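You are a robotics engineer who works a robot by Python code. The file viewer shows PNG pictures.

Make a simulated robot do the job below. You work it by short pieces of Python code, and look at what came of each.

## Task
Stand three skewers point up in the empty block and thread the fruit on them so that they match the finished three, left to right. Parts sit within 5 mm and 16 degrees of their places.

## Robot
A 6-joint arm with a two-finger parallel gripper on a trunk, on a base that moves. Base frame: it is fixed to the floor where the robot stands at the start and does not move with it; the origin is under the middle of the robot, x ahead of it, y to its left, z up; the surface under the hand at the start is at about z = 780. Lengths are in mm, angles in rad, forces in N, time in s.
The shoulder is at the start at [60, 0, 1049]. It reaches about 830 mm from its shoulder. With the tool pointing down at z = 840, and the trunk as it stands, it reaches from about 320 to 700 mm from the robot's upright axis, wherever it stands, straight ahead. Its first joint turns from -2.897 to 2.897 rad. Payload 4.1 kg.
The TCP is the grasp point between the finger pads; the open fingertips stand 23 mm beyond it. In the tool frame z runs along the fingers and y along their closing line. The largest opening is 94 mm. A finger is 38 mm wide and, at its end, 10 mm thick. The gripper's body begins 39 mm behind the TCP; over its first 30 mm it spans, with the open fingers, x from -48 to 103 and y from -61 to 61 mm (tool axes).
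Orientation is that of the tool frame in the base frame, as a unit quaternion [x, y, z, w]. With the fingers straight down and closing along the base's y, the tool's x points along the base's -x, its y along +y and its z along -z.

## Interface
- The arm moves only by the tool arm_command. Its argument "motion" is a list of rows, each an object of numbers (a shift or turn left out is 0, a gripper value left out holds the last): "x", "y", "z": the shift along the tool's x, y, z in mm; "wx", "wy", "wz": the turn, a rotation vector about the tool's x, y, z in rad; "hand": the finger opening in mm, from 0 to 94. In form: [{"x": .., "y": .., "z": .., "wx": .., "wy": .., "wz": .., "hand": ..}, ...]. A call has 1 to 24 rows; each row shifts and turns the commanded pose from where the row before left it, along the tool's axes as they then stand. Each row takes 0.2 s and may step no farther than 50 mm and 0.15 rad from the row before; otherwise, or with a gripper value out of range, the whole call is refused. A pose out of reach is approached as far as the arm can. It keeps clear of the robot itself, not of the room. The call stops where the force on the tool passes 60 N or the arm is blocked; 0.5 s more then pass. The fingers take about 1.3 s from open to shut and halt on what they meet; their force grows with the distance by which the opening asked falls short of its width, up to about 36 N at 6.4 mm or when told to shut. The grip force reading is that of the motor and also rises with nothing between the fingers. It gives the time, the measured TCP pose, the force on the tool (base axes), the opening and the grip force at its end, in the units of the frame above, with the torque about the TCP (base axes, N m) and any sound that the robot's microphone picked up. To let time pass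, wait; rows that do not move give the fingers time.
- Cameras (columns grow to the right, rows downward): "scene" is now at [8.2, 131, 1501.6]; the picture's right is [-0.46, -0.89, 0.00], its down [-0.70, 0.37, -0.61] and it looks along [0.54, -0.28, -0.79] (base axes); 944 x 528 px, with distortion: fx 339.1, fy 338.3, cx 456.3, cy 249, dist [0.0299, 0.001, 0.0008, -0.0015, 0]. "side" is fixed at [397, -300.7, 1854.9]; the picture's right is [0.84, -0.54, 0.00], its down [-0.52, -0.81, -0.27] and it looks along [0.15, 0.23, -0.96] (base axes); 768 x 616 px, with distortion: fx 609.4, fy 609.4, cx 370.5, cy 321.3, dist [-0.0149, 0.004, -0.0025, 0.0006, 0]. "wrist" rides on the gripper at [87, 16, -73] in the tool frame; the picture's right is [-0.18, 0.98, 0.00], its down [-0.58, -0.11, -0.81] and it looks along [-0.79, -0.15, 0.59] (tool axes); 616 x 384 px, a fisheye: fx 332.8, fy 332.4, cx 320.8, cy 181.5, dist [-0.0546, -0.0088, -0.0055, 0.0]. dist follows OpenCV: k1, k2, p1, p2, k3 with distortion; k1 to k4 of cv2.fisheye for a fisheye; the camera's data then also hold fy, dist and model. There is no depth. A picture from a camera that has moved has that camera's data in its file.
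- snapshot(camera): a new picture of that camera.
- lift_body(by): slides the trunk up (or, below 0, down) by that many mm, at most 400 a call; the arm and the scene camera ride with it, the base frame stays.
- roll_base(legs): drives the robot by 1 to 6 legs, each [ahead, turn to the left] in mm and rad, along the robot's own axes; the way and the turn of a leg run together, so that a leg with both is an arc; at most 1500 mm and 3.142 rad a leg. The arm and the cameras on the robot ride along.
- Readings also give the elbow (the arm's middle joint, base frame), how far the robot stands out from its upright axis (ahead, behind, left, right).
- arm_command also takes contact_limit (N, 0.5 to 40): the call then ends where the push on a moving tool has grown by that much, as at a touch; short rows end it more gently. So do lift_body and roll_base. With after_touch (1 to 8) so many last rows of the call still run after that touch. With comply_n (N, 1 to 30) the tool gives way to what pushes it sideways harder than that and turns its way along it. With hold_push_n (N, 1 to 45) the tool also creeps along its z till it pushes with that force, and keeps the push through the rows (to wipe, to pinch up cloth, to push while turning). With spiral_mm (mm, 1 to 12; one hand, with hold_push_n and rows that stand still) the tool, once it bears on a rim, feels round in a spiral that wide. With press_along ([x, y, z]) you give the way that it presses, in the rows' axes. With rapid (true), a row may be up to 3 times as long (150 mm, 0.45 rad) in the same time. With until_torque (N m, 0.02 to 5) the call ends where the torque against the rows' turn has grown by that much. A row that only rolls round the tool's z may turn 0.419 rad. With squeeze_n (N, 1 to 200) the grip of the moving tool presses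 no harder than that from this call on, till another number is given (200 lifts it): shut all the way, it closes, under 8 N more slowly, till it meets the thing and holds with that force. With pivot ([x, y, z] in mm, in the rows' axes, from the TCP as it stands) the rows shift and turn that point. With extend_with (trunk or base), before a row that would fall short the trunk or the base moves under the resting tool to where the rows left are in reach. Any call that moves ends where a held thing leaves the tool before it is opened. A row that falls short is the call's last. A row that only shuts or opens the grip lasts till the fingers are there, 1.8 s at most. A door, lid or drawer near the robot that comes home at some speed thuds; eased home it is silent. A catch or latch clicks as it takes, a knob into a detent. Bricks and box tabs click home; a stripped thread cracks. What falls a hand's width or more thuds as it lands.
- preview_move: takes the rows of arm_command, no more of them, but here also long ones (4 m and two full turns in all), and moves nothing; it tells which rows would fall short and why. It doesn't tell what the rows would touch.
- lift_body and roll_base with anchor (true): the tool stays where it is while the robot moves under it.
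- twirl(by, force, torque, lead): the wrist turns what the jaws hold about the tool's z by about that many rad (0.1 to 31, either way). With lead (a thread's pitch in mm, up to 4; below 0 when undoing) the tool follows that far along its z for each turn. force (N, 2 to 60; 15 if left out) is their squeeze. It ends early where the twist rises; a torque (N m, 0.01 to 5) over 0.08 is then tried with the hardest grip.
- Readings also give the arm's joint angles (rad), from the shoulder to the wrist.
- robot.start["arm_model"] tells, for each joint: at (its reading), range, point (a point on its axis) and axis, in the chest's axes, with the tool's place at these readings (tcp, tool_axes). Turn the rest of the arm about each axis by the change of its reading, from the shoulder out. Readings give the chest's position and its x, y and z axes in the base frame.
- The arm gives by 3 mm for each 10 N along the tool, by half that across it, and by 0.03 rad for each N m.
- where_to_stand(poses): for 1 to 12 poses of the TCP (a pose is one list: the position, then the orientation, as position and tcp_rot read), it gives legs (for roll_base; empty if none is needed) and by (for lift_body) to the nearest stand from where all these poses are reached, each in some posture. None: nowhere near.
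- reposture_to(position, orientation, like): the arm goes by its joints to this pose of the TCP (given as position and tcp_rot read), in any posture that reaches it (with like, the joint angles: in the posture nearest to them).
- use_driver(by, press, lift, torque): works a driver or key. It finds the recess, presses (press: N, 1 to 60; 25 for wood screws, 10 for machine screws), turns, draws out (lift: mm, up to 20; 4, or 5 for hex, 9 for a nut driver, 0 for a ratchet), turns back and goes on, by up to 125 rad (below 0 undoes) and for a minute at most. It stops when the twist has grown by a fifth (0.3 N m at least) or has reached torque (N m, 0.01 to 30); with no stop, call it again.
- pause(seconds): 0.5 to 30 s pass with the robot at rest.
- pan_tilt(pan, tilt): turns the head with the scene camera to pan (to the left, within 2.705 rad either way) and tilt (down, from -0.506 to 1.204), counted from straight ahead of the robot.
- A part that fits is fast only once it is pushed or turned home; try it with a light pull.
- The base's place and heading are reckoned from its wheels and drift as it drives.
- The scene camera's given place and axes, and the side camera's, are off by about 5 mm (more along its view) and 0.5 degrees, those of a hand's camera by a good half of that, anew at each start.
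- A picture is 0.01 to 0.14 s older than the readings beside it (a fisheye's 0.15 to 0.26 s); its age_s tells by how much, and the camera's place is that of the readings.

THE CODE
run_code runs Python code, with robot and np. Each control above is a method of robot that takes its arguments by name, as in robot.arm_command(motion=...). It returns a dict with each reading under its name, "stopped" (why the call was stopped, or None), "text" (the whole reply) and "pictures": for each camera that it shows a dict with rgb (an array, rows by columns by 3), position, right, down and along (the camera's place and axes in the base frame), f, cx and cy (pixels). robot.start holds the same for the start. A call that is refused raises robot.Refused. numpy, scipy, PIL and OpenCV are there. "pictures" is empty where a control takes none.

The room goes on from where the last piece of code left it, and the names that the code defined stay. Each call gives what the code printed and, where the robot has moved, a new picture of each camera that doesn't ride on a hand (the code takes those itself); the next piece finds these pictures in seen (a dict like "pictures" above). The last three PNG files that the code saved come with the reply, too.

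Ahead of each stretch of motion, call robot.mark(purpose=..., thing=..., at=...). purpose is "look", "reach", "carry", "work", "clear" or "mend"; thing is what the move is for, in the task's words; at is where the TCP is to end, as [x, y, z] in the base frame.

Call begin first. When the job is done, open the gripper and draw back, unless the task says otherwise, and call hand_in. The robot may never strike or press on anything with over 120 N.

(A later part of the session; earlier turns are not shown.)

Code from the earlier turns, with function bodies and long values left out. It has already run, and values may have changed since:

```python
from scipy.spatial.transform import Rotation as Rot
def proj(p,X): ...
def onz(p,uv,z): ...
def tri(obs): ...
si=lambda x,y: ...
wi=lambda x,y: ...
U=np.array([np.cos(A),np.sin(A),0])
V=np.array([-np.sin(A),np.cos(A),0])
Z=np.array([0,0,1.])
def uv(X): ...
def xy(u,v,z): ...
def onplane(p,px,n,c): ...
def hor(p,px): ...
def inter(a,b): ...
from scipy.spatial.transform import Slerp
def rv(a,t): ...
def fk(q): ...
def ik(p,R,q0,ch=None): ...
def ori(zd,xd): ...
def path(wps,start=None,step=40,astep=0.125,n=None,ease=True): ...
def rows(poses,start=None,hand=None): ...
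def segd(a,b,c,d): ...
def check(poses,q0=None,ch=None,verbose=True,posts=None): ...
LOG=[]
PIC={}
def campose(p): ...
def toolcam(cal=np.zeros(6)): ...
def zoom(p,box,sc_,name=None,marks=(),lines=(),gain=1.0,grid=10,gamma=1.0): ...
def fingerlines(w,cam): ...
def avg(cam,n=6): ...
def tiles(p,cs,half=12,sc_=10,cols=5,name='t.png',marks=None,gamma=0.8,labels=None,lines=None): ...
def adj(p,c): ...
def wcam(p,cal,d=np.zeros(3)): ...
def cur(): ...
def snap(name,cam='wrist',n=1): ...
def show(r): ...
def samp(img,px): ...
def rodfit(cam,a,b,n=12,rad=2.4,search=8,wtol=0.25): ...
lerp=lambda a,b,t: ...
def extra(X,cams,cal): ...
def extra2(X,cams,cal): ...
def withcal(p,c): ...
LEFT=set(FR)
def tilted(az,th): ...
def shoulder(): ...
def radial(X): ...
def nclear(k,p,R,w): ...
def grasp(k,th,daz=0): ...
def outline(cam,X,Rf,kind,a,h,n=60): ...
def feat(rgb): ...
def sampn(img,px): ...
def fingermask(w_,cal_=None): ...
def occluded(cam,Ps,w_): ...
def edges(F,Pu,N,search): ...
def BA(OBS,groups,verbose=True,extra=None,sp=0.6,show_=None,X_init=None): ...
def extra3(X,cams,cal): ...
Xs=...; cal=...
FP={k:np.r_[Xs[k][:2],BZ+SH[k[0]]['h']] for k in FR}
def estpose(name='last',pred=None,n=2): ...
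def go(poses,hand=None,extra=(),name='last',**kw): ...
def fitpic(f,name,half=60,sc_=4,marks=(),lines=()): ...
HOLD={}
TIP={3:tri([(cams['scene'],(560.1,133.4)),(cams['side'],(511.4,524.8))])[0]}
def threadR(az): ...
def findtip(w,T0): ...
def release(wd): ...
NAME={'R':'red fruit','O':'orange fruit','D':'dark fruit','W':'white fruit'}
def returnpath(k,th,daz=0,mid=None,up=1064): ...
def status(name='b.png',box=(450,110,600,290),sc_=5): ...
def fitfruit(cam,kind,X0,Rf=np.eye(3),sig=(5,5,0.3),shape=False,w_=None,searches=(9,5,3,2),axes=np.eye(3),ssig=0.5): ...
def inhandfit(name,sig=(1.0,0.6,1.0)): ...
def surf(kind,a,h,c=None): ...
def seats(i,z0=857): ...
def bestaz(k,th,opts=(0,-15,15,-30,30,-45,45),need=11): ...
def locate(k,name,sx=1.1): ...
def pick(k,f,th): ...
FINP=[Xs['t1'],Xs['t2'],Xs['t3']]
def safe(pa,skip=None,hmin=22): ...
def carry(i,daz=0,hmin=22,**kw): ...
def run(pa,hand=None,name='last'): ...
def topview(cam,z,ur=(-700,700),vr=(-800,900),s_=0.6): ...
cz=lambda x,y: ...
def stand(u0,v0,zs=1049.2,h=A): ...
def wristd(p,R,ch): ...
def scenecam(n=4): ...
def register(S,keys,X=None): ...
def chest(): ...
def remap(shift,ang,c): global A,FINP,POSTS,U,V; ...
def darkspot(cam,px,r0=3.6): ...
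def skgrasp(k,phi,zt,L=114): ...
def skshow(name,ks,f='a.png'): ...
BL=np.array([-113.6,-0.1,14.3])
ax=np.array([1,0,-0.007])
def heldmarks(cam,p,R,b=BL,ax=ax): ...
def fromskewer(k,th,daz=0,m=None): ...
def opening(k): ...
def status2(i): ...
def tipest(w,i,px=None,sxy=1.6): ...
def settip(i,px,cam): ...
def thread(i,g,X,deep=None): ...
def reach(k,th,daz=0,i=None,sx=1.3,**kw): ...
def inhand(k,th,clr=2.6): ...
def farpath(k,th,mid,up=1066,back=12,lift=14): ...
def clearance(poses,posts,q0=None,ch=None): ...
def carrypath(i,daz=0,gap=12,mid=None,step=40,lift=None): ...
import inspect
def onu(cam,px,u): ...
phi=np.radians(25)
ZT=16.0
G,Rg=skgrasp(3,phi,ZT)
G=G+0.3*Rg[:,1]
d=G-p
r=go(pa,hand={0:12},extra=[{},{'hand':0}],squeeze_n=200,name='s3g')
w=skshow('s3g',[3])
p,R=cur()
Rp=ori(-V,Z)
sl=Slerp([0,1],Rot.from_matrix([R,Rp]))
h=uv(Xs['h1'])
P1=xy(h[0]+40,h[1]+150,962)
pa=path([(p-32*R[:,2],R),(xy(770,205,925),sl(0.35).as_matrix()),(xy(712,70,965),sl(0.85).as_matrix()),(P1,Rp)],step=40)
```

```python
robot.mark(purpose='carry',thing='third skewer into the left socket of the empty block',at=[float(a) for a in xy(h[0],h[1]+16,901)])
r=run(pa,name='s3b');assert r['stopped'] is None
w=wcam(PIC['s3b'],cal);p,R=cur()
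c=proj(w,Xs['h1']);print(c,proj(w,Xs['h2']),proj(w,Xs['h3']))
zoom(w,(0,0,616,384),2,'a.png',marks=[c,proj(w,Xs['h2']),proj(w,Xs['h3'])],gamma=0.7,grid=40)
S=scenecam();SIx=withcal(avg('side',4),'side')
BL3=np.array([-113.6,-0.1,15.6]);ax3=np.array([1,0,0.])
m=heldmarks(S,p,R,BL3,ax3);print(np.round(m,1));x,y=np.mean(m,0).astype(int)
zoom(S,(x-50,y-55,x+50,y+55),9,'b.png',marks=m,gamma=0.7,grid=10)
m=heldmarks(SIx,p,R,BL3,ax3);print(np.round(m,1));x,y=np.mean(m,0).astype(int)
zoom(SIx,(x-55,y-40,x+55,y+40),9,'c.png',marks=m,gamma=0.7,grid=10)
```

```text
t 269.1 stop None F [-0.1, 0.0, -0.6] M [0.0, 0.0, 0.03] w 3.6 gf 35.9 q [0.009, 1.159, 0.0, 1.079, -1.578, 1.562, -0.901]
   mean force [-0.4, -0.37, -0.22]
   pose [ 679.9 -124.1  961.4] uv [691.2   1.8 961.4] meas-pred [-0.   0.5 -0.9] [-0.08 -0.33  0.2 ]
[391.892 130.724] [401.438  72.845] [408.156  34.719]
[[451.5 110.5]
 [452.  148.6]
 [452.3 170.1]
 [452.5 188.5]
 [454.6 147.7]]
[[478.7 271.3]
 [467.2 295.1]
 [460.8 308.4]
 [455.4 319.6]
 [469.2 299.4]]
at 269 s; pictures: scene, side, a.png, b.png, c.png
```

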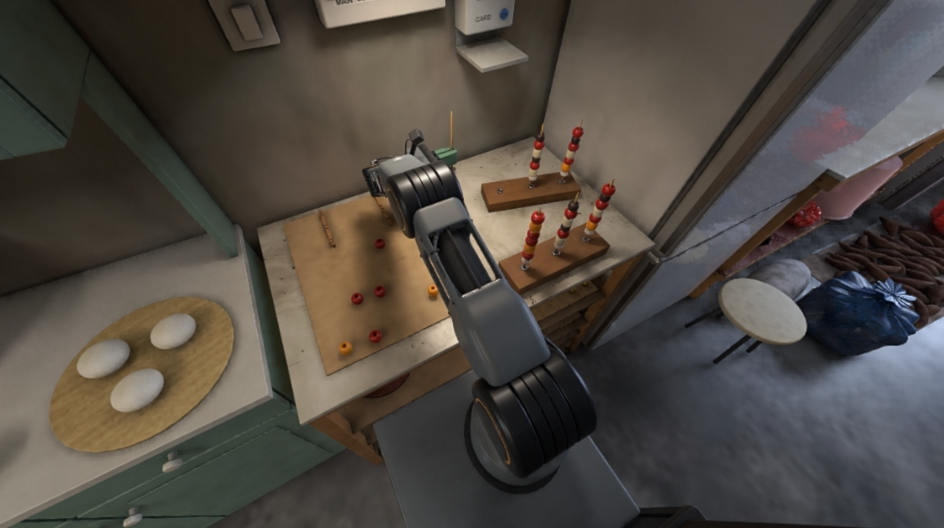

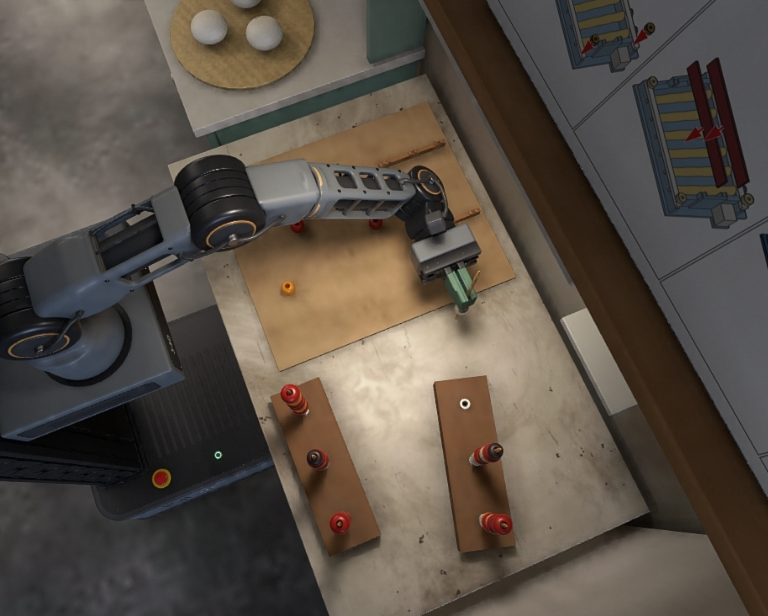

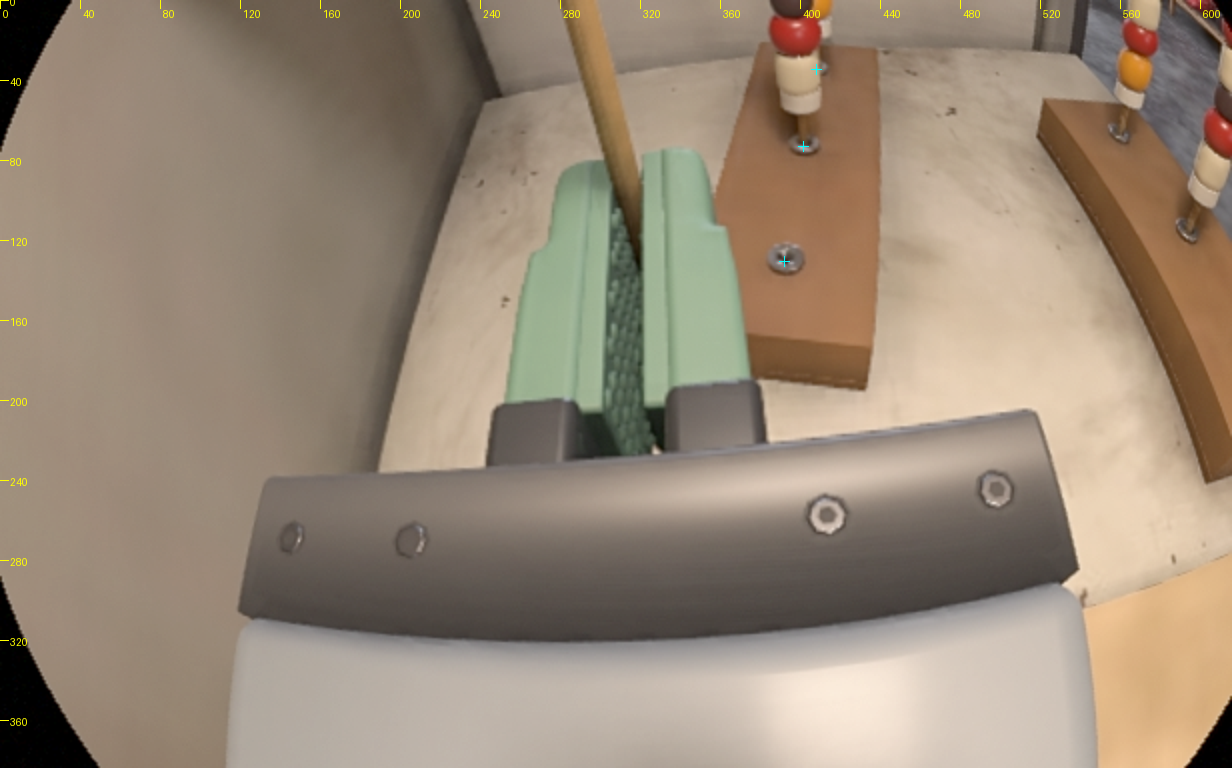

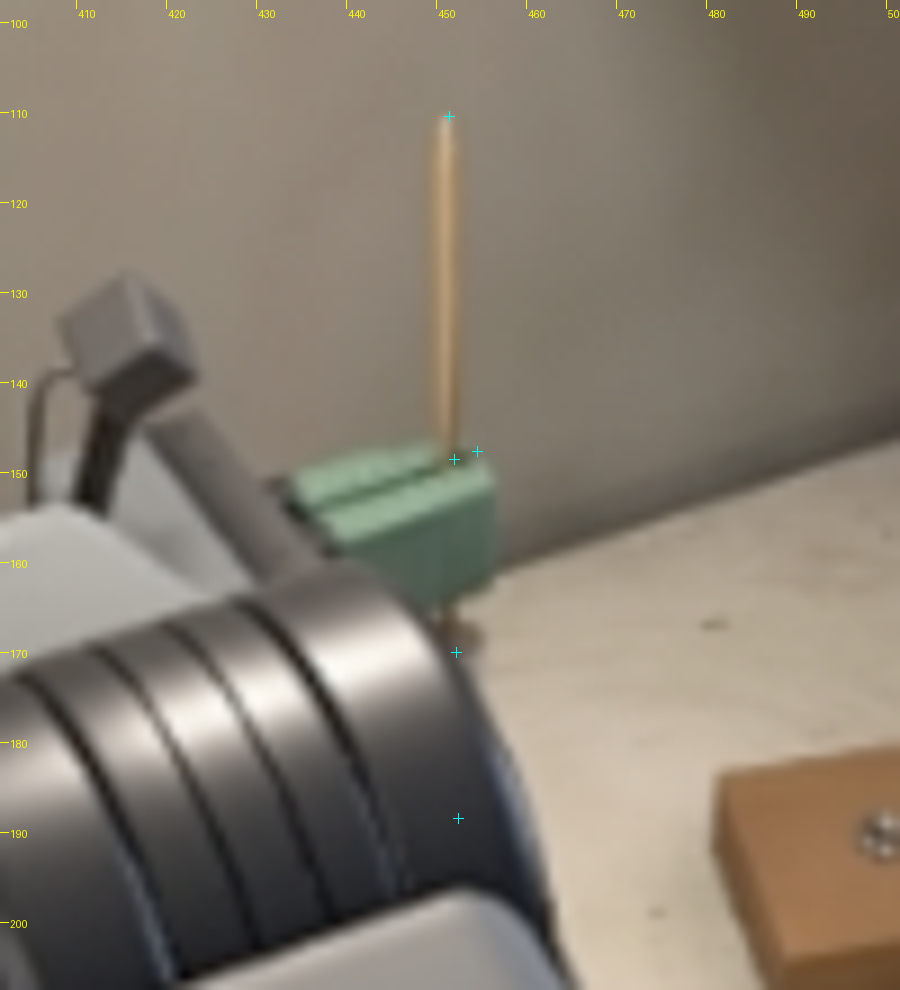

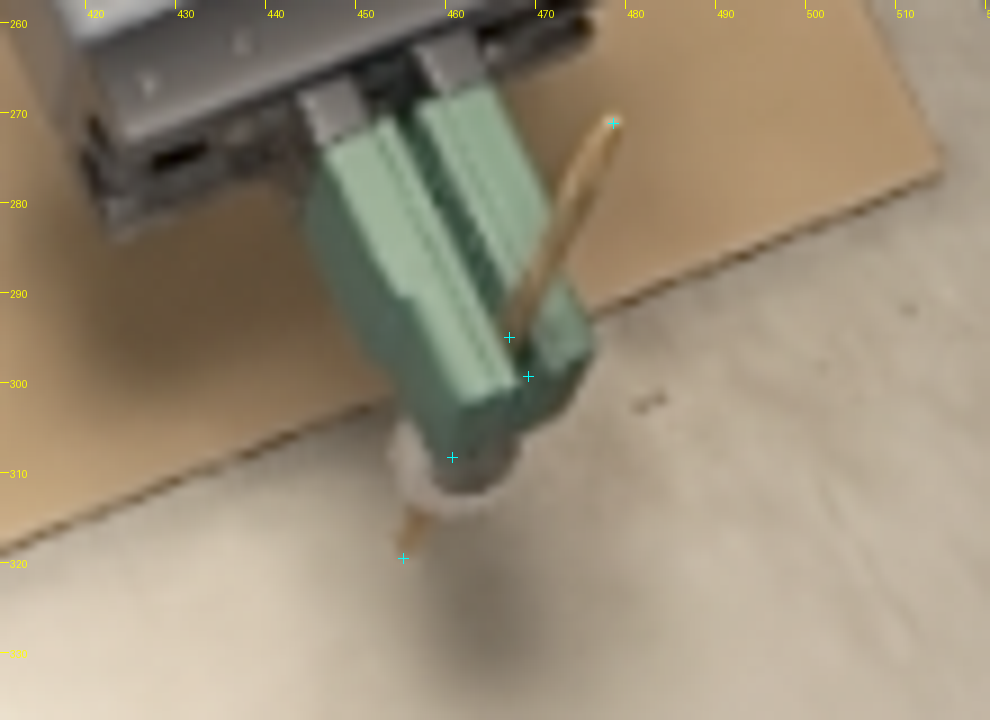

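```python
zoom(w,(372,110,412,150),20,'a.png',marks=[c],gamma=0.8,grid=5)
cs=proj(SIx,Xs['h1']);x,y=cs.astype(int);zoom(SIx,(x-12,y-12,x+13,y+13),30,'b.png',marks=[cs],gamma=0.8,grid=2)
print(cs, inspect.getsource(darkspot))
w2=wcam(PIC['s2c'],cal) ; print({k:(uv(PIC[k]['tcp']).round(1) if 'tcp' in PIC[k] else PIC[k].keys()) for k in ('s2a','s2b','s2c','s2d','s2e','s2f')})
```

```text
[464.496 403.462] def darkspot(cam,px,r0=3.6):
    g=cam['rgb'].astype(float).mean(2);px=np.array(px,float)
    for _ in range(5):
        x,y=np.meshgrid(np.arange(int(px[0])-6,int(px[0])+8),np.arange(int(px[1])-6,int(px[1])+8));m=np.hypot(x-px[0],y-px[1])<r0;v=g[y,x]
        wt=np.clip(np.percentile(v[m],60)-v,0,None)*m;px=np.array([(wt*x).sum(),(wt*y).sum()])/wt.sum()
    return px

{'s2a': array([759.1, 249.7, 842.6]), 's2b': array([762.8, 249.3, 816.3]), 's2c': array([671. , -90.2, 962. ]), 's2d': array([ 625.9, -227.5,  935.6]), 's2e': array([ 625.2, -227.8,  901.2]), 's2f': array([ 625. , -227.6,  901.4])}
at 269 s; pictures: a.png, b.png
```

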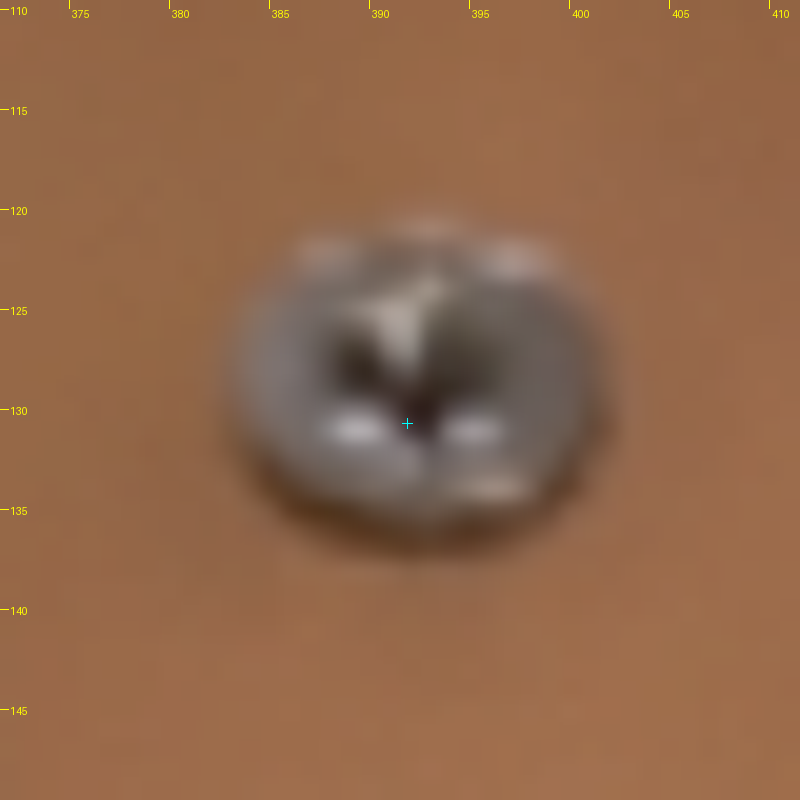

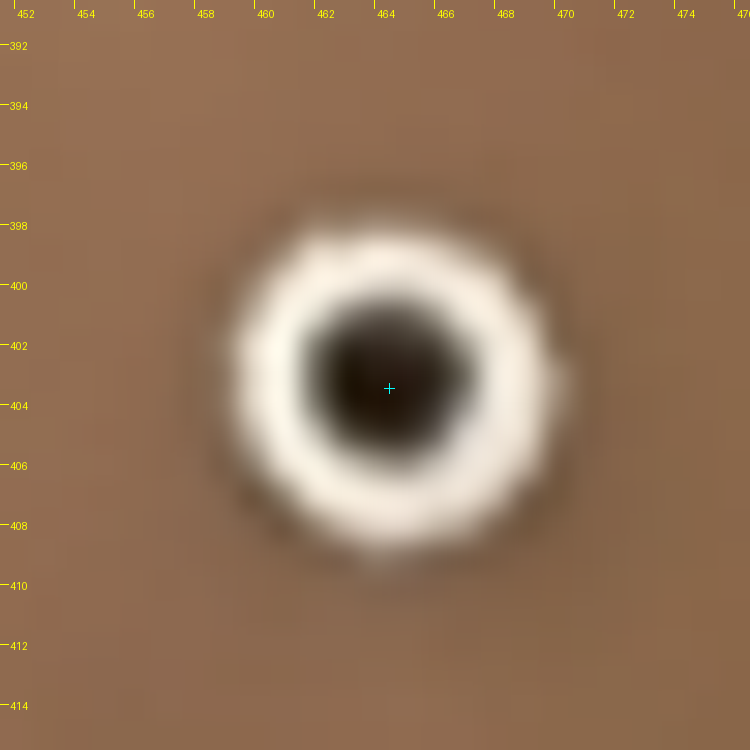

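```python
print(uv(onz(w,(392.5,128.1),816.5)).round(1), uv(onz(SIx,(464.5,403.2),816.5)).round(1))
c2=proj(w2,Xs['h2']);print('h2 then',c2)
H1=xy(h[0]-0.5,h[1]-1.6,816.5)
p,R=cur();T_=H1+[0,0,6]-Rp@BL3
pa=path([(lerp(p,T_,0.8)*[1,1,0]+[0,0,T_[2]+14],Rp),(T_,Rp)],step=36)
check(pa,posts=FINP+[TIP[2],TIP[3]],verbose=False);safe(pa)
r=run(pa,name='s3c');assert r['stopped'] is None
p,R=cur();print('blunt',uv(p+R@BL3).round(1),'aim',uv(H1).round(1),'lean',np.degrees([R[:,0]@U,R[:,0]@V]).round(2))
S=scenecam();SIx=withcal(avg('side',4),'side')
m=heldmarks(S,p,R,BL3,ax3)+[proj(S,Xs['h1'])];x,y=np.array(m[3]).astype(int)
zoom(S,(x-25,y-35,x+25,y+15),16,'b.png',marks=m,gamma=0.7,grid=5)
m=heldmarks(SIx,p,R,BL3,ax3)+[proj(SIx,Xs['h1'])];x,y=np.mean(m,0).astype(int)
zoom(SIx,(x-35,y-25,x+35,y+25),14,'c.png',marks=m,gamma=0.7,grid=5)
```

```text
[ 650.2 -151.9  816.5] [ 651.5 -148.1  816.5]
h2 then [395.966 130.2  ]
n 7 max e 0.0 min lim 0.46 max dq 0.05 link 174 hand 80 q end [ 0.25  1.14  0.    1.2  -1.75  1.39 -0.78]
clear: link 184 hand 73 ik 0.0
t 271.0 stop None F [-0.2, 0.8, 0.2] M [0.0, 0.01, -0.02] w 3.6 gf 36.1 q [0.253, 1.138, 0.0, 1.206, -1.751, 1.389, -0.777]
   mean force [-0.22, -0.26, -0.46]
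   pose [ 614.7 -250.8  937.6] uv [ 650.1 -134.6  937.6] meas-pred [-0.9  0.1  2.2] [-0.02 -0.33  0.25]
blunt [ 650.4 -150.1  824. ] aim [ 650.8 -150.1  816.5] lean [-0.08 -0.01]
at 271 s; pictures: scene, side, b.png, c.png
```

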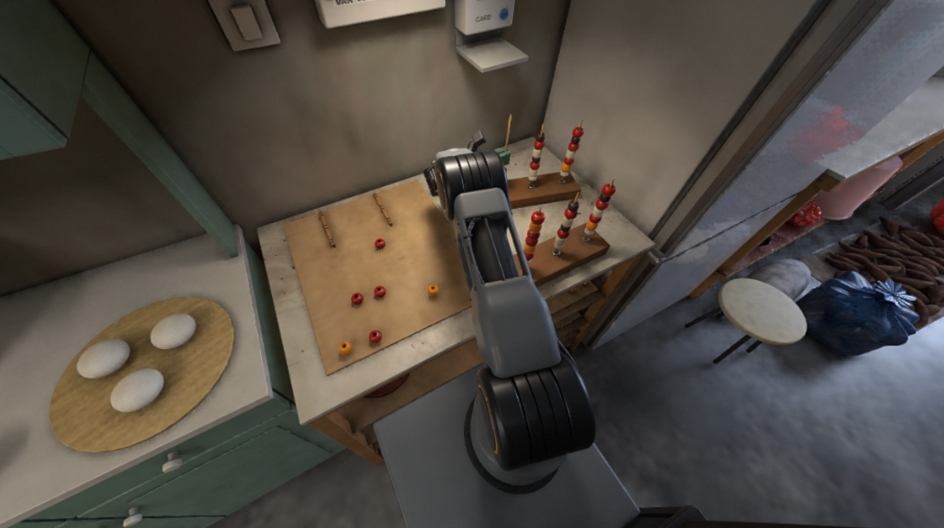

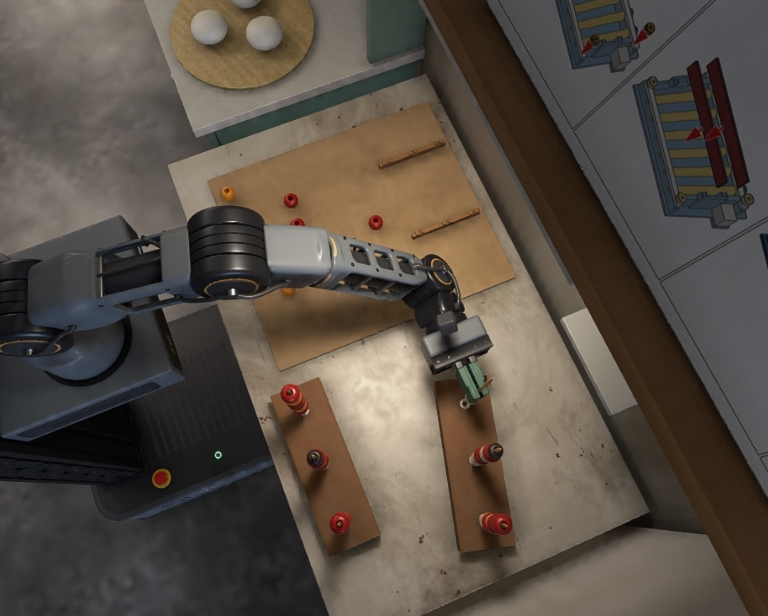

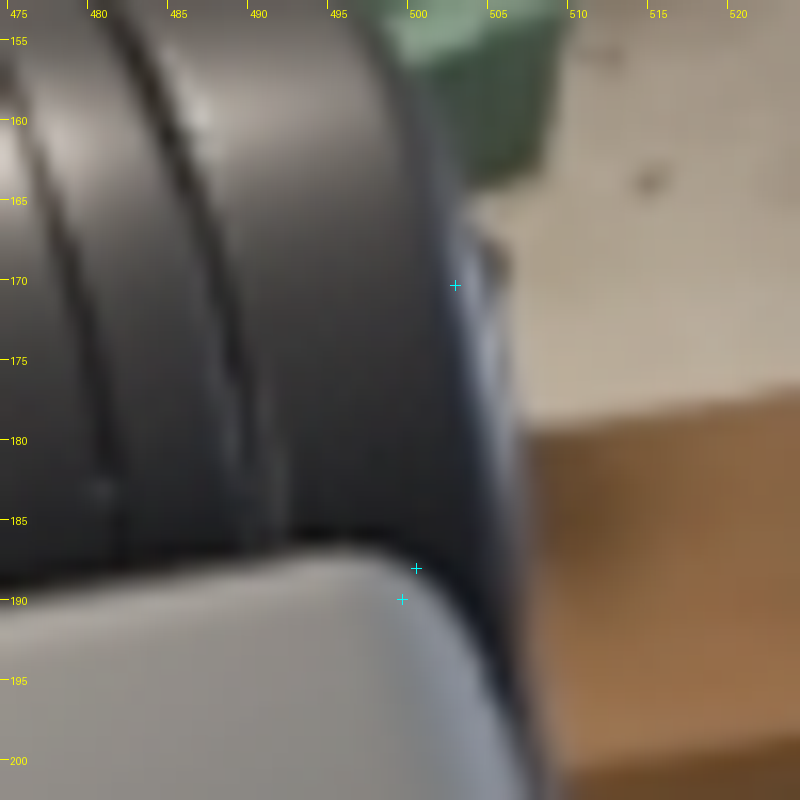

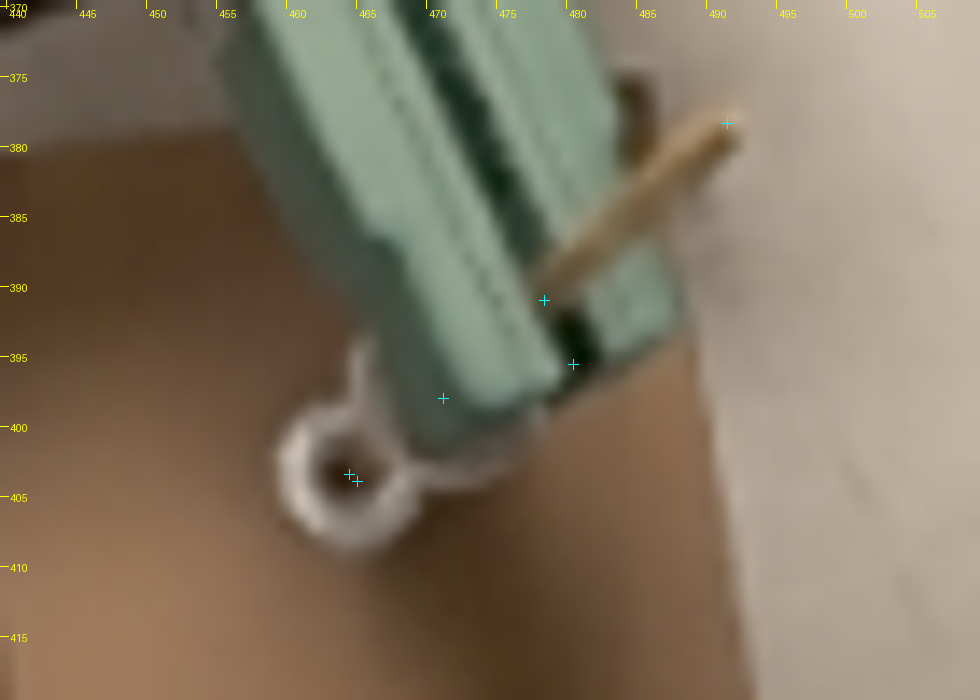

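```python
p,R=cur()
robot.mark(purpose='work',thing='press the third skewer home in the left socket',at=[float(a) for a in p*[1,1,0]+[0,0,901]])
r=go([],extra=[{}]*18,hold_push_n=8,press_along=[float(a) for a in R.T@[0,0,-1]],name='s3d');print(r['text'][:700])
```

```text
t 274.8 stop None F [-2.3, 1.8, 6.4] M [-0.02, 0.15, -0.01] w 3.6 gf 35.4 q [0.253, 1.234, 0.0, 1.143, -1.758, 1.4, -0.75]
   mean force [-0.95, 0.71, 2.25]
   pose [ 615.1 -249.8  901.5] uv [ 650.3 -133.6  901.5] meas-pred [ -999.6  -999.1 -1036.1] [-0.27  0.14 -0.02]
t: 274.8
position: [615.4, -248.8, 902.3]
tcp_rot: [0.452, -0.542, 0.454, 0.545]
force: [-2.3, 1.8, 6.4]
mean force: [-0.95, 0.71, 2.25]
moment: [-0.02, 0.15, -0.01]
grip_width: 3.6
grasp_force: 35.4
joint angles: [0.253, 1.234, 0.0, 1.143, -1.758, 1.4, -0.75]
elbow: [411.2, 32.5, 1118.1]
joints allow a turn about the tool's z of: [3.665, -2.269]
trunk travel left (down, up): [-479.0, 111.0]
robot x, y, heading: [77.9, 169.9, -0.183]
stands out: [660.0, 263.0, 268.0, 342.0]
chest position: [75.3, 172.5, 1049.5]
chest axes: [[0.9836, -0.1805, 0.0007], [0.1805, 0.9836, -0.0003], [-0.0006, 0.0004, 1.0]]
head pan, tilt: [-0.478, 0.916]
at 275 s; pictures: scene, side
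```

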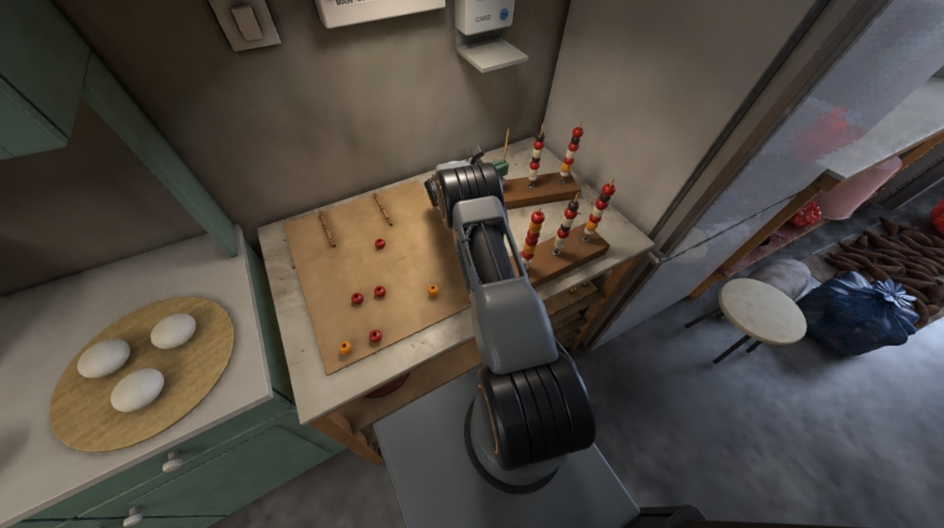

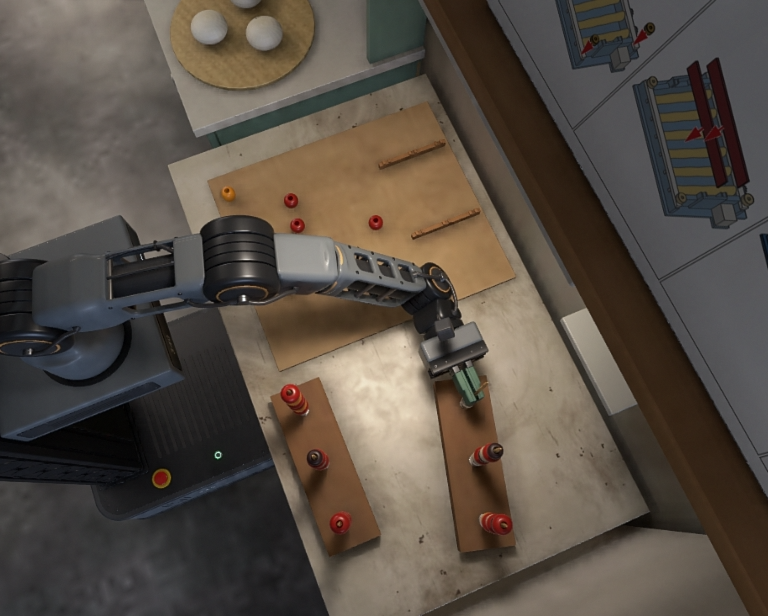

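```python
robot.mark(purpose='clear',thing='third skewer',at=[float(a) for a in cur()[0]+50*V+[0,0,8]])
r=go([],extra=[{'hand':22},{}],name='s3e')
TIP[1]=xy(650.8,-149.0,1020.4)
S,SIx=status2(1)
q0=np.array([0.5,0.8,0,1.0,0,0.9,0])
for th in (4,6,8,10,12,14):
    t=np.radians(th);Rt=tilted(radial(TIP[1]),t)
    out=[]
    for z in (1020.5+15+26,1020.5+15+12):
        H=TIP[1]*[1,1,0]+[0,0,z]-Rt@inhand('R7',t);q,e,_=ik(H,Rt,q0,None);out.append((round(e,1),q[[1,3,5]].round(2)))
    s=''
    for k in sorted(LEFT):
        G,Rg=grasp(k,t);qs=np.array([radial(FP[k])*-1-0.18,0.6,0,2.0,0,0.3,0]);q,e,_=ik(G,Rg,qs,None);q2,e2,_=ik(G+[0,0,30],Rg,q,None);s+=' %s %.2f/%.2f'%(k,q[5],q2[5])
    print(th,out,s)
for k in sorted(LEFT): bestaz(k,np.radians(10))
```

```text
t 276.9 stop None F [-0.1, -0.3, -0.2] M [-0.01, 0.0, 0.03] w 21.4 gf 0.1 q [0.253, 1.232, 0.0, 1.143, -1.756, 1.4, -0.756]
   mean force [-0.02, -0.05, 0.28]
   pose [ 615.4 -250.2  901.5] uv [ 650.7 -133.8  901.5] meas-pred [ 0.5 -0.5  0.1] [-0.01  0.38 -0.04]
4 [(np.float64(27.6), array([1.21, 0.26, 1.78])), (np.float64(123.4), array([1.1 , 0.32, 1.65]))]  O1 0.30/0.37 O2 0.25/0.33 R1 0.23/0.31 R2 0.44/0.51 R3 0.39/0.46 R7 0.70/0.75
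6 [(np.float64(29.1), array([1.1 , 0.31, 1.63])), (np.float64(2.2), array([1.14, 0.26, 1.64]))]  O1 0.25/0.33 O2 0.20/0.29 R1 0.18/0.27 R2 0.39/0.46 R3 0.35/0.42 R7 0.65/0.70
8 [(np.float64(0.0), array([1.07, 0.36, 1.58])), (np.float64(0.0), array([1.02, 0.49, 1.49]))]  O1 0.20/0.28 O2 0.15/0.24 R1 0.13/0.22 R2 0.35/0.41 R3 0.30/0.37 R7 0.60/0.65
10 [(np.float64(0.0), array([0.98, 0.52, 1.47])), (np.float64(0.0), array([0.96, 0.6 , 1.41]))]  O1 0.16/0.24 O2 0.11/0.19 R1 0.08/0.17 R2 0.30/0.36 R3 0.25/0.32 R7 0.54/0.60
12 [(np.float64(0.0), array([0.93, 0.62, 1.38])), (np.float64(0.0), array([0.91, 0.69, 1.33]))]  O1 0.11/0.19 O2 0.06/0.15 R1 0.03/0.13 R2 0.25/0.32 R3 0.20/0.27 R7 0.49/0.55
14 [(np.float64(0.0), array([0.88, 0.71, 1.31])), (np.float64(0.0), array([0.87, 0.76, 1.26]))]  O1 0.06/0.14 O2 0.01/0.10 R1 -0.01/0.08 R2 0.20/0.27 R3 0.15/0.23 R7 0.44/0.50
O1 {0: np.float64(15.0), -15: np.float64(12.0), 15: np.float64(23.0), -30: np.float64(13.0), 30: np.float64(31.0), -45: np.float64(13.0), 45: np.float64(36.0)}
O2 {0: np.float64(69.0), -15: np.float64(72.0), 15: np.float64(67.0), -30: np.float64(70.0), 30: np.float64(71.0), -45: np.float64(62.0), 45: np.float64(78.0)}
R1 {0: np.float64(7.0), -15: np.float64(12.0), 15: np.float64(7.0), -30: np.float64(14.0), 30: np.float64(15.0), -45: np.float64(12.0), 45: np.float64(22.0)}
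R2 {0: np.float64(2.0), -15: np.float64(2.0), 15: np.float64(9.0), -30: np.float64(3.0), 30: np.float64(17.0), -45: np.float64(1.0), 45: np.float64(23.0)}
R3 {0: np.float64(-0.0), -15: np.float64(3.0), 15: np.float64(-5.0), -30: np.float64(2.0), 30: np.float64(1.0), -45: np.float64(1.0), 45: np.float64(9.0)}
R7 {0: np.float64(54.0), -15: np.float64(54.0), 15: np.float64(69.0), -30: np.float64(55.0), 30: np.float64(76.0), -45: np.float64(67.0), 45: np.float64(78.0)}
at 277 s; pictures: scene, side, b.png, c.png
```

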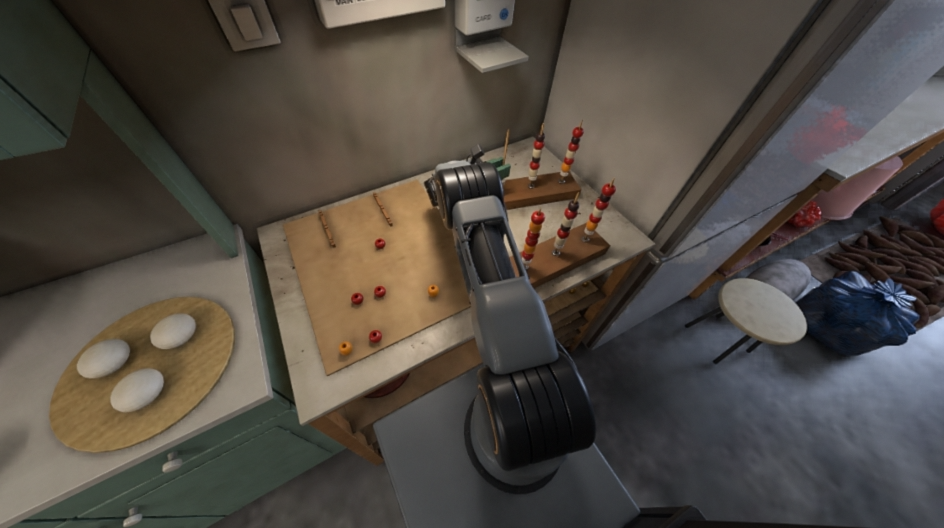

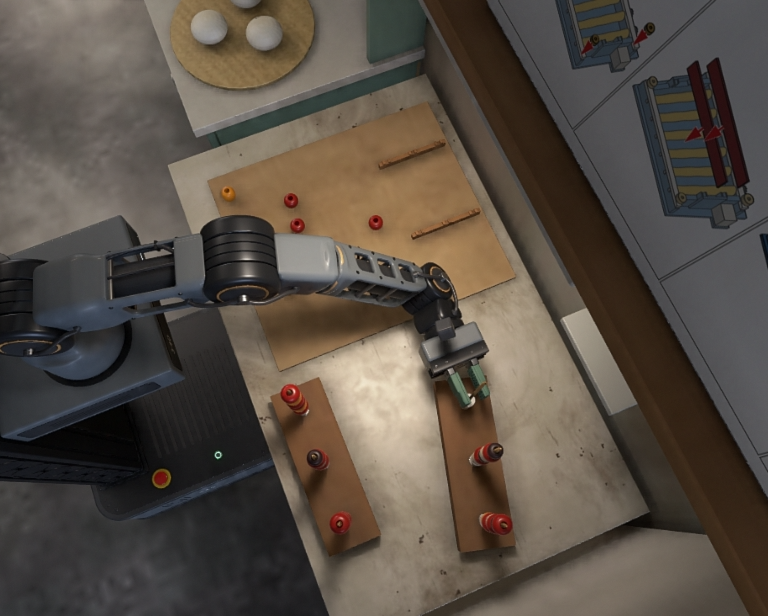

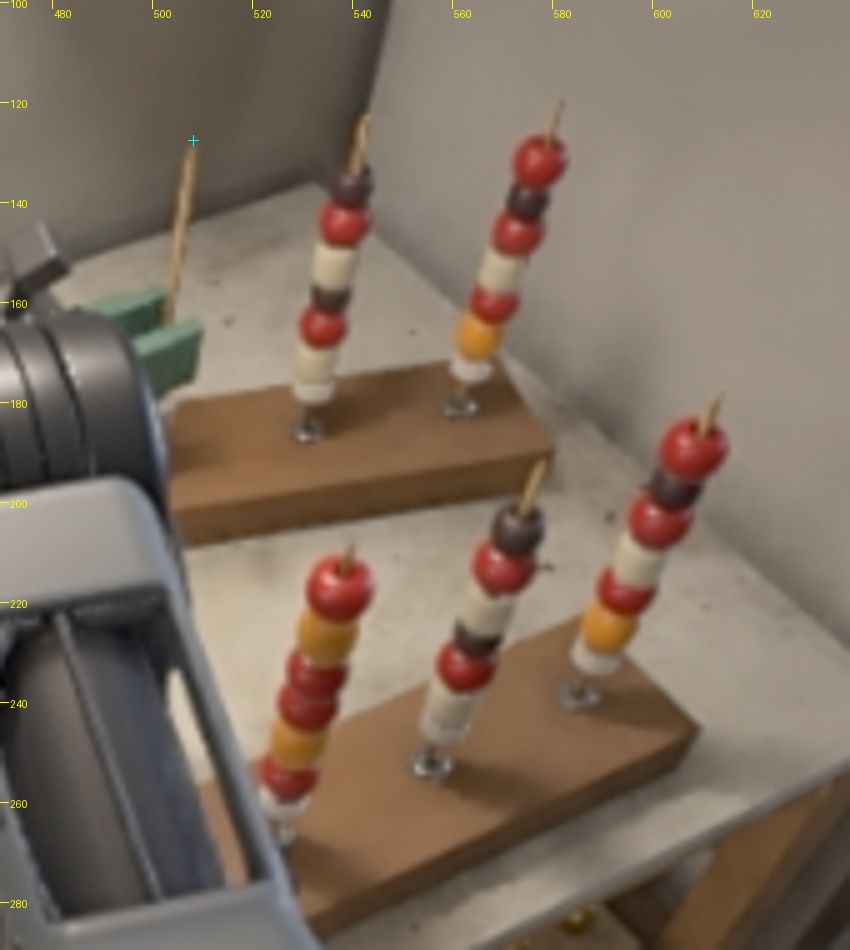

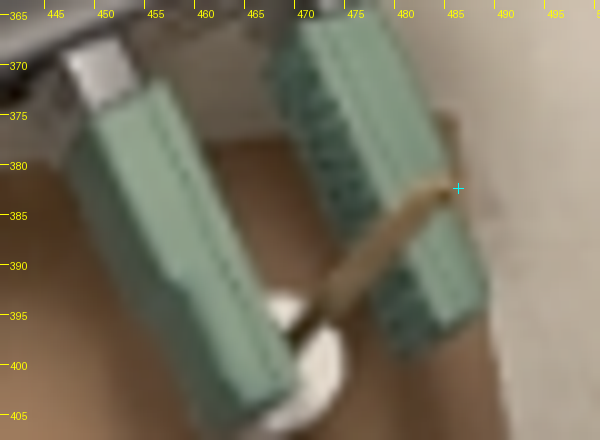

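```python
TH=np.radians(10);k='R7'
pa,G=fromskewer(k,TH);check(pa+[(G,pa[-1][1])],posts=FINP+[TIP[2],TIP[3]]);safe(pa,1);print(clearance(pa[3:],[TIP[1]]))
for p_,R_ in pa: print(uv(p_).round(), min((p_+R_@[x,y,z])[2] for x in (-48,103) for y in (-61,61) for z in (-39,-110)).round())
```

```text
[ 651. -121.  904.] [ 0.23  1.21  0.    1.17 -1.74  1.42 -0.74] e0.0 lim0.59 dq0.03 link182 hand93
[651. -92. 908.] [ 0.18  1.19  0.    1.22 -1.7   1.45 -0.73] e0.0 lim0.56 dq0.05 link201 hand122
[651. -65. 913.] [ 0.13  1.16  0.    1.22 -1.59  1.47 -0.71] e0.0 lim0.54 dq0.11 link221 hand149
[650. -44. 918.] [ 0.1   1.13  0.    1.2  -1.47  1.48 -0.69] e0.0 lim0.53 dq0.12 link236 hand169
[650. -26. 923.] [ 0.07  1.11  0.    1.18 -1.35  1.48 -0.67] e0.0 lim0.53 dq0.12 link248 hand185
[650. -10. 927.] [ 0.05  1.08  0.    1.16 -1.24  1.48 -0.65] e0.0 lim0.52 dq0.11 link258 hand190
[650.   4. 931.] [ 0.04  1.06  0.    1.14 -1.14  1.48 -0.62] e0.0 lim0.53 dq0.10 link266 hand190
[649.  18. 934.] [ 0.03  1.04  0.    1.13 -1.04  1.48 -0.59] e0.0 lim0.53 dq0.10 link272 hand192
[649.  32. 937.] [ 0.02  1.01  0.    1.12 -0.94  1.47 -0.55] e0.0 lim0.54 dq0.10 link277 hand194
[649.  46. 939.] [ 0.01  0.99  0.    1.12 -0.84  1.45 -0.51] e0.0 lim0.55 dq0.10 link281 hand199
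[649.  62. 940.] [ 0.01  0.96  0.    1.12 -0.75  1.43 -0.46] e0.0 lim0.58 dq0.09 link286 hand206
[648.  79. 940.] [-0.    0.93  0.    1.14 -0.66  1.4  -0.41] e0.0 lim0.61 dq0.09 link292 hand216
[648.  98. 939.] [-0.01  0.9   0.    1.17 -0.57  1.36 -0.35] e0.0 lim0.65 dq0.09 link297 hand224
[648. 119. 938.] [-0.03  0.87  0.    1.2  -0.48  1.31 -0.29] e0.0 lim0.70 dq0.09 link303 hand228
[648. 139. 936.] [-0.04  0.84  0.    1.24 -0.4   1.25 -0.23] e0.0 lim0.76 dq0.08 link309 hand228
[647. 160. 933.] [-0.05  0.81  0.    1.29 -0.32  1.17 -0.17] e0.0 lim0.83 dq0.08 link315 hand230
[647. 179. 930.] [-0.06  0.78  0.    1.34 -0.25  1.09 -0.11] e0.0 lim0.92 dq0.09 link320 hand234
[647. 195. 925.] [-0.07  0.75  0.    1.4  -0.18  0.99 -0.07] e0.0 lim1.02 dq0.10 link324 hand240
[647. 209. 920.] [-0.07  0.72  0.    1.46 -0.1   0.88 -0.03] e0.0 lim1.10 dq0.11 link328 hand247
[647. 219. 914.] [-0.07  0.7   0.    1.53 -0.02  0.76 -0.02] e0.0 lim1.04 dq0.12 link327 hand247
[647. 226. 885.] [-0.08  0.74  0.    1.55  0.    0.67 -0.01] e0.0 lim1.01 dq0.09 link321 hand251
[647. 228. 857.] [-0.08  0.8   0.    1.55  0.    0.62 -0.  ] e0.0 lim1.02 dq0.06 link316 hand253
[647. 229. 844.] [-0.08  0.83  0.    1.55  0.    0.6   0.  ] e0.0 lim1.02 dq0.03 link313 hand254
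[647. 229. 814.] [-0.08  0.89  0.    1.53  0.    0.54  0.  ] e0.0 lim1.03 dq0.06 link307 hand254
n 24 max e 0.0 min lim 0.52 max dq 0.12 link 182 hand 93 q end [-0.08  0.89  0.    1.53  0.    0.54  0.  ]
clear: link 182 hand 86 ik 0.0
(np.float64(193.6836040895374), np.float64(71.72402556909114), np.float64(0.003922111073627689))
[ 651. -121.  904.] 855.0
[651. -92. 908.] 860.0
[651. -65. 913.] 864.0
[650. -44. 918.] 869.0
[650. -26. 923.] 875.0
[650. -10. 927.] 881.0
[650.   4. 931.] 888.0
[649.  18. 934.] 895.0
[649.  32. 937.] 902.0
[649.  46. 939.] 909.0
[649.  62. 940.] 916.0
[648.  79. 940.] 922.0
[648.  98. 939.] 929.0
[648. 119. 938.] 935.0
[648. 139. 936.] 941.0
[647. 160. 933.] 946.0
[647. 179. 930.] 951.0
[647. 195. 925.] 954.0
[647. 209. 920.] 946.0
[647. 219. 914.] 936.0
[647. 226. 885.] 906.0
[647. 228. 857.] 877.0
[647. 229. 844.] 864.0
at 277 s; pictures: none, as the robot has not moved
```

```python
robot.mark(purpose='reach',thing=NAME['R'],at=[float(a) for a in G])
r=run(pa,hand={5:opening(k)},name=k+'a');assert r['stopped'] is None
f=locate(k,k+'a',1.3);S,SIx=status2(1);fitpic(f,'a.png')
```

```text
t 281.9 stop None F [-0.7, -0.1, 0.0] M [-0.02, 0.04, 0.01] w 39.6 gf 0.1 q [-0.08, 0.833, 0.0, 1.541, 0.01, 0.593, -0.007]
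   pose [677.8 107.7 841.8] uv [646.8 229.4 841.8] meas-pred [ 0.3  0.3 -2.6] [ 0.29 -0.05 -0.1 ]
R7 raw vs map [ 0.2 -0.1  0. ] fused [ 0.1 -0.   0. ] a 13.50 h 13.56 n 60 med 0.27
at 282 s; pictures: scene, side, b.png, c.png, a.png
```

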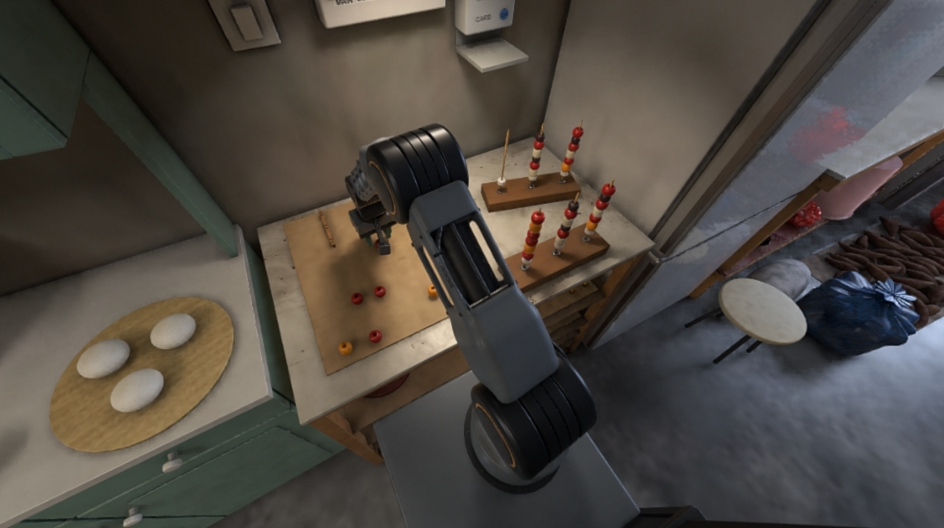

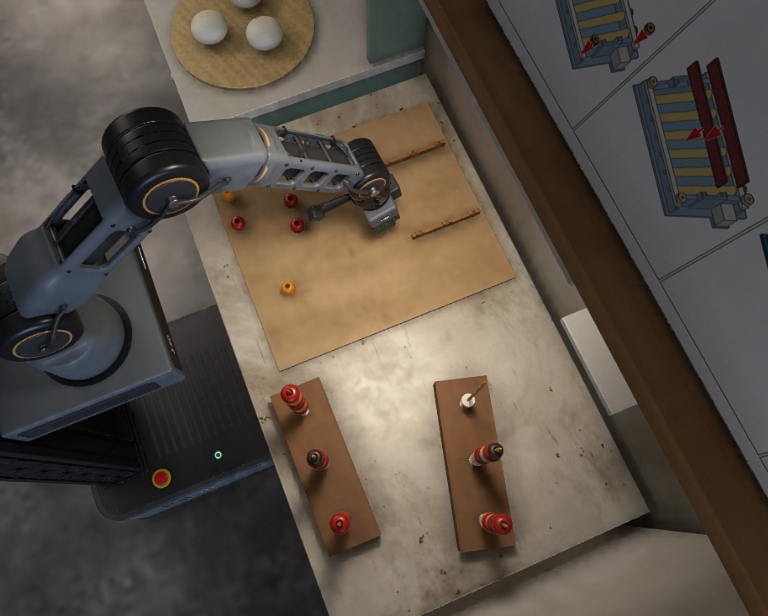

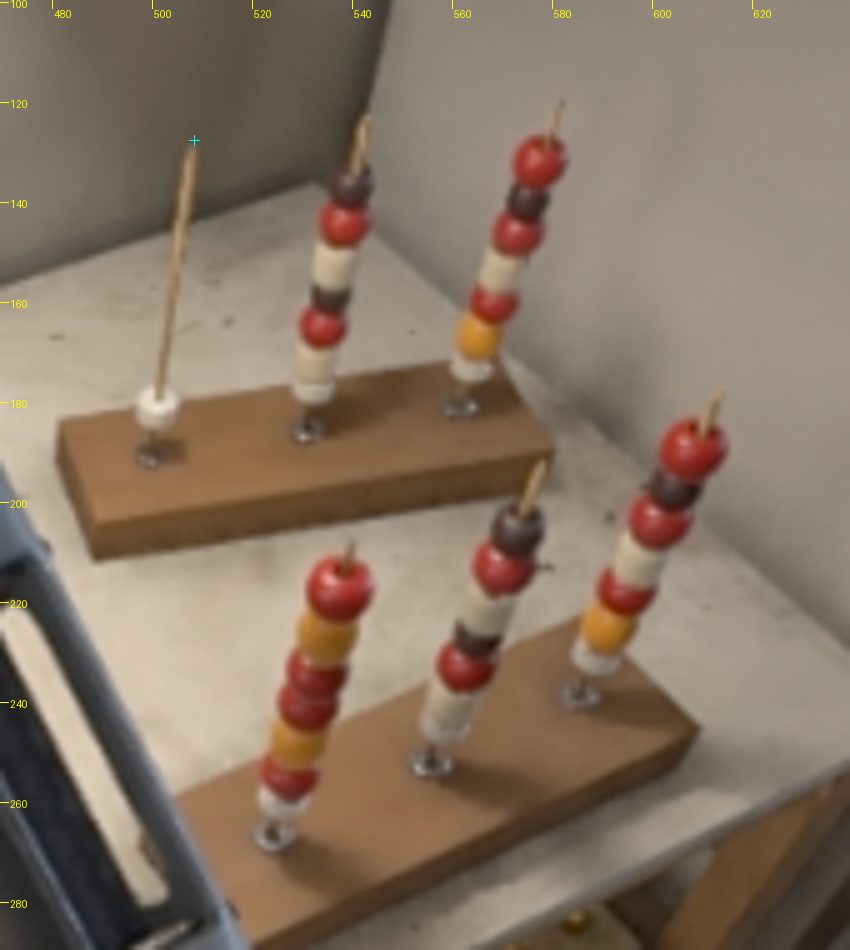

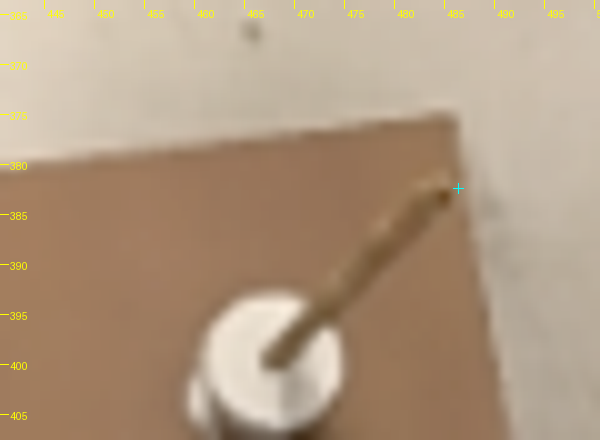

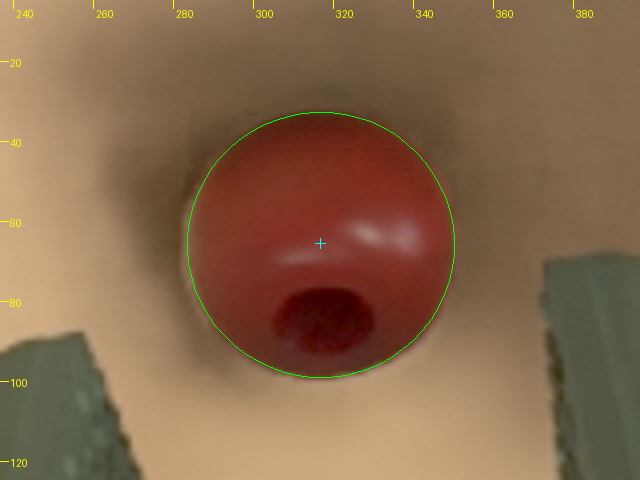

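```python
settip(1,(485.4,381.8),SIx);TIP[2]=onz(SIx,(500.6,448.4),1020.5)
g=pick(k,f,TH);fitpic(g,'a.png')
assert 22<HOLD['w']<29 and np.linalg.norm(HOLD['t']-inhand(k,TH))<3.5
g,X=carry(1,mid=xy(645,20,1025))
```

```text
tip 1 [ 612.3 -263.8 1020.5]
t 285.2 stop None F [-0.6, 1.2, 1.8] M [-0.03, 0.01, -0.01] w 25.3 gf 10.6 q [-0.079, 0.892, 0.0, 1.525, 0.01, 0.552, -0.012]
   mean force [0.05, -0.08, 0.17]
   pose [677.8 106.4 814.5] uv [647.1 228.1 814.5] meas-pred [ 0.2 -1.4  0.4] [ 0.15  0.01 -0.05]
in hand [ 6.5 -0.2 16.1] aim [ 6.2  0.  16. ] a 13.58 h 13.34 n 57 med 0.24
n 15 max e 0.0 min lim 0.58 max dq 0.16 link 110 hand 16 q end [ 0.55  0.95  0.    0.62  0.01  1.4  -0.  ]
clear: link 161 hand 51 ik 0.0
t 288.9 stop None F [-0.2, 0.4, -0.8] M [-0.01, 0.01, -0.01] w 25.3 gf 10.6 q [0.546, 0.953, 0.0, 0.62, 0.005, 1.396, -0.002]
   mean force [0.02, -0.27, -0.17]
   pose [ 615.4 -265.6 1062.1] uv [ 653.5 -149.  1062.1] meas-pred [ 0.5  0.8 -0.9] [ 0.12 -0.05  0.  ]
in hand now [ 6.6 -0.4 16.1] was [ 6.5 -0.2 16.1] a 13.31 h 13.39 n 60 med 0.34 axis [-0.001 -0.002  1.   ]
tip px [315.8  67.5] X [ 611.9 -263.2 1020.3] vs map [-0.4  0.7 -0.2]
offset [ -0.6   0.2 -24.7]
at 289 s; pictures: scene, side, a.png, c.png
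```

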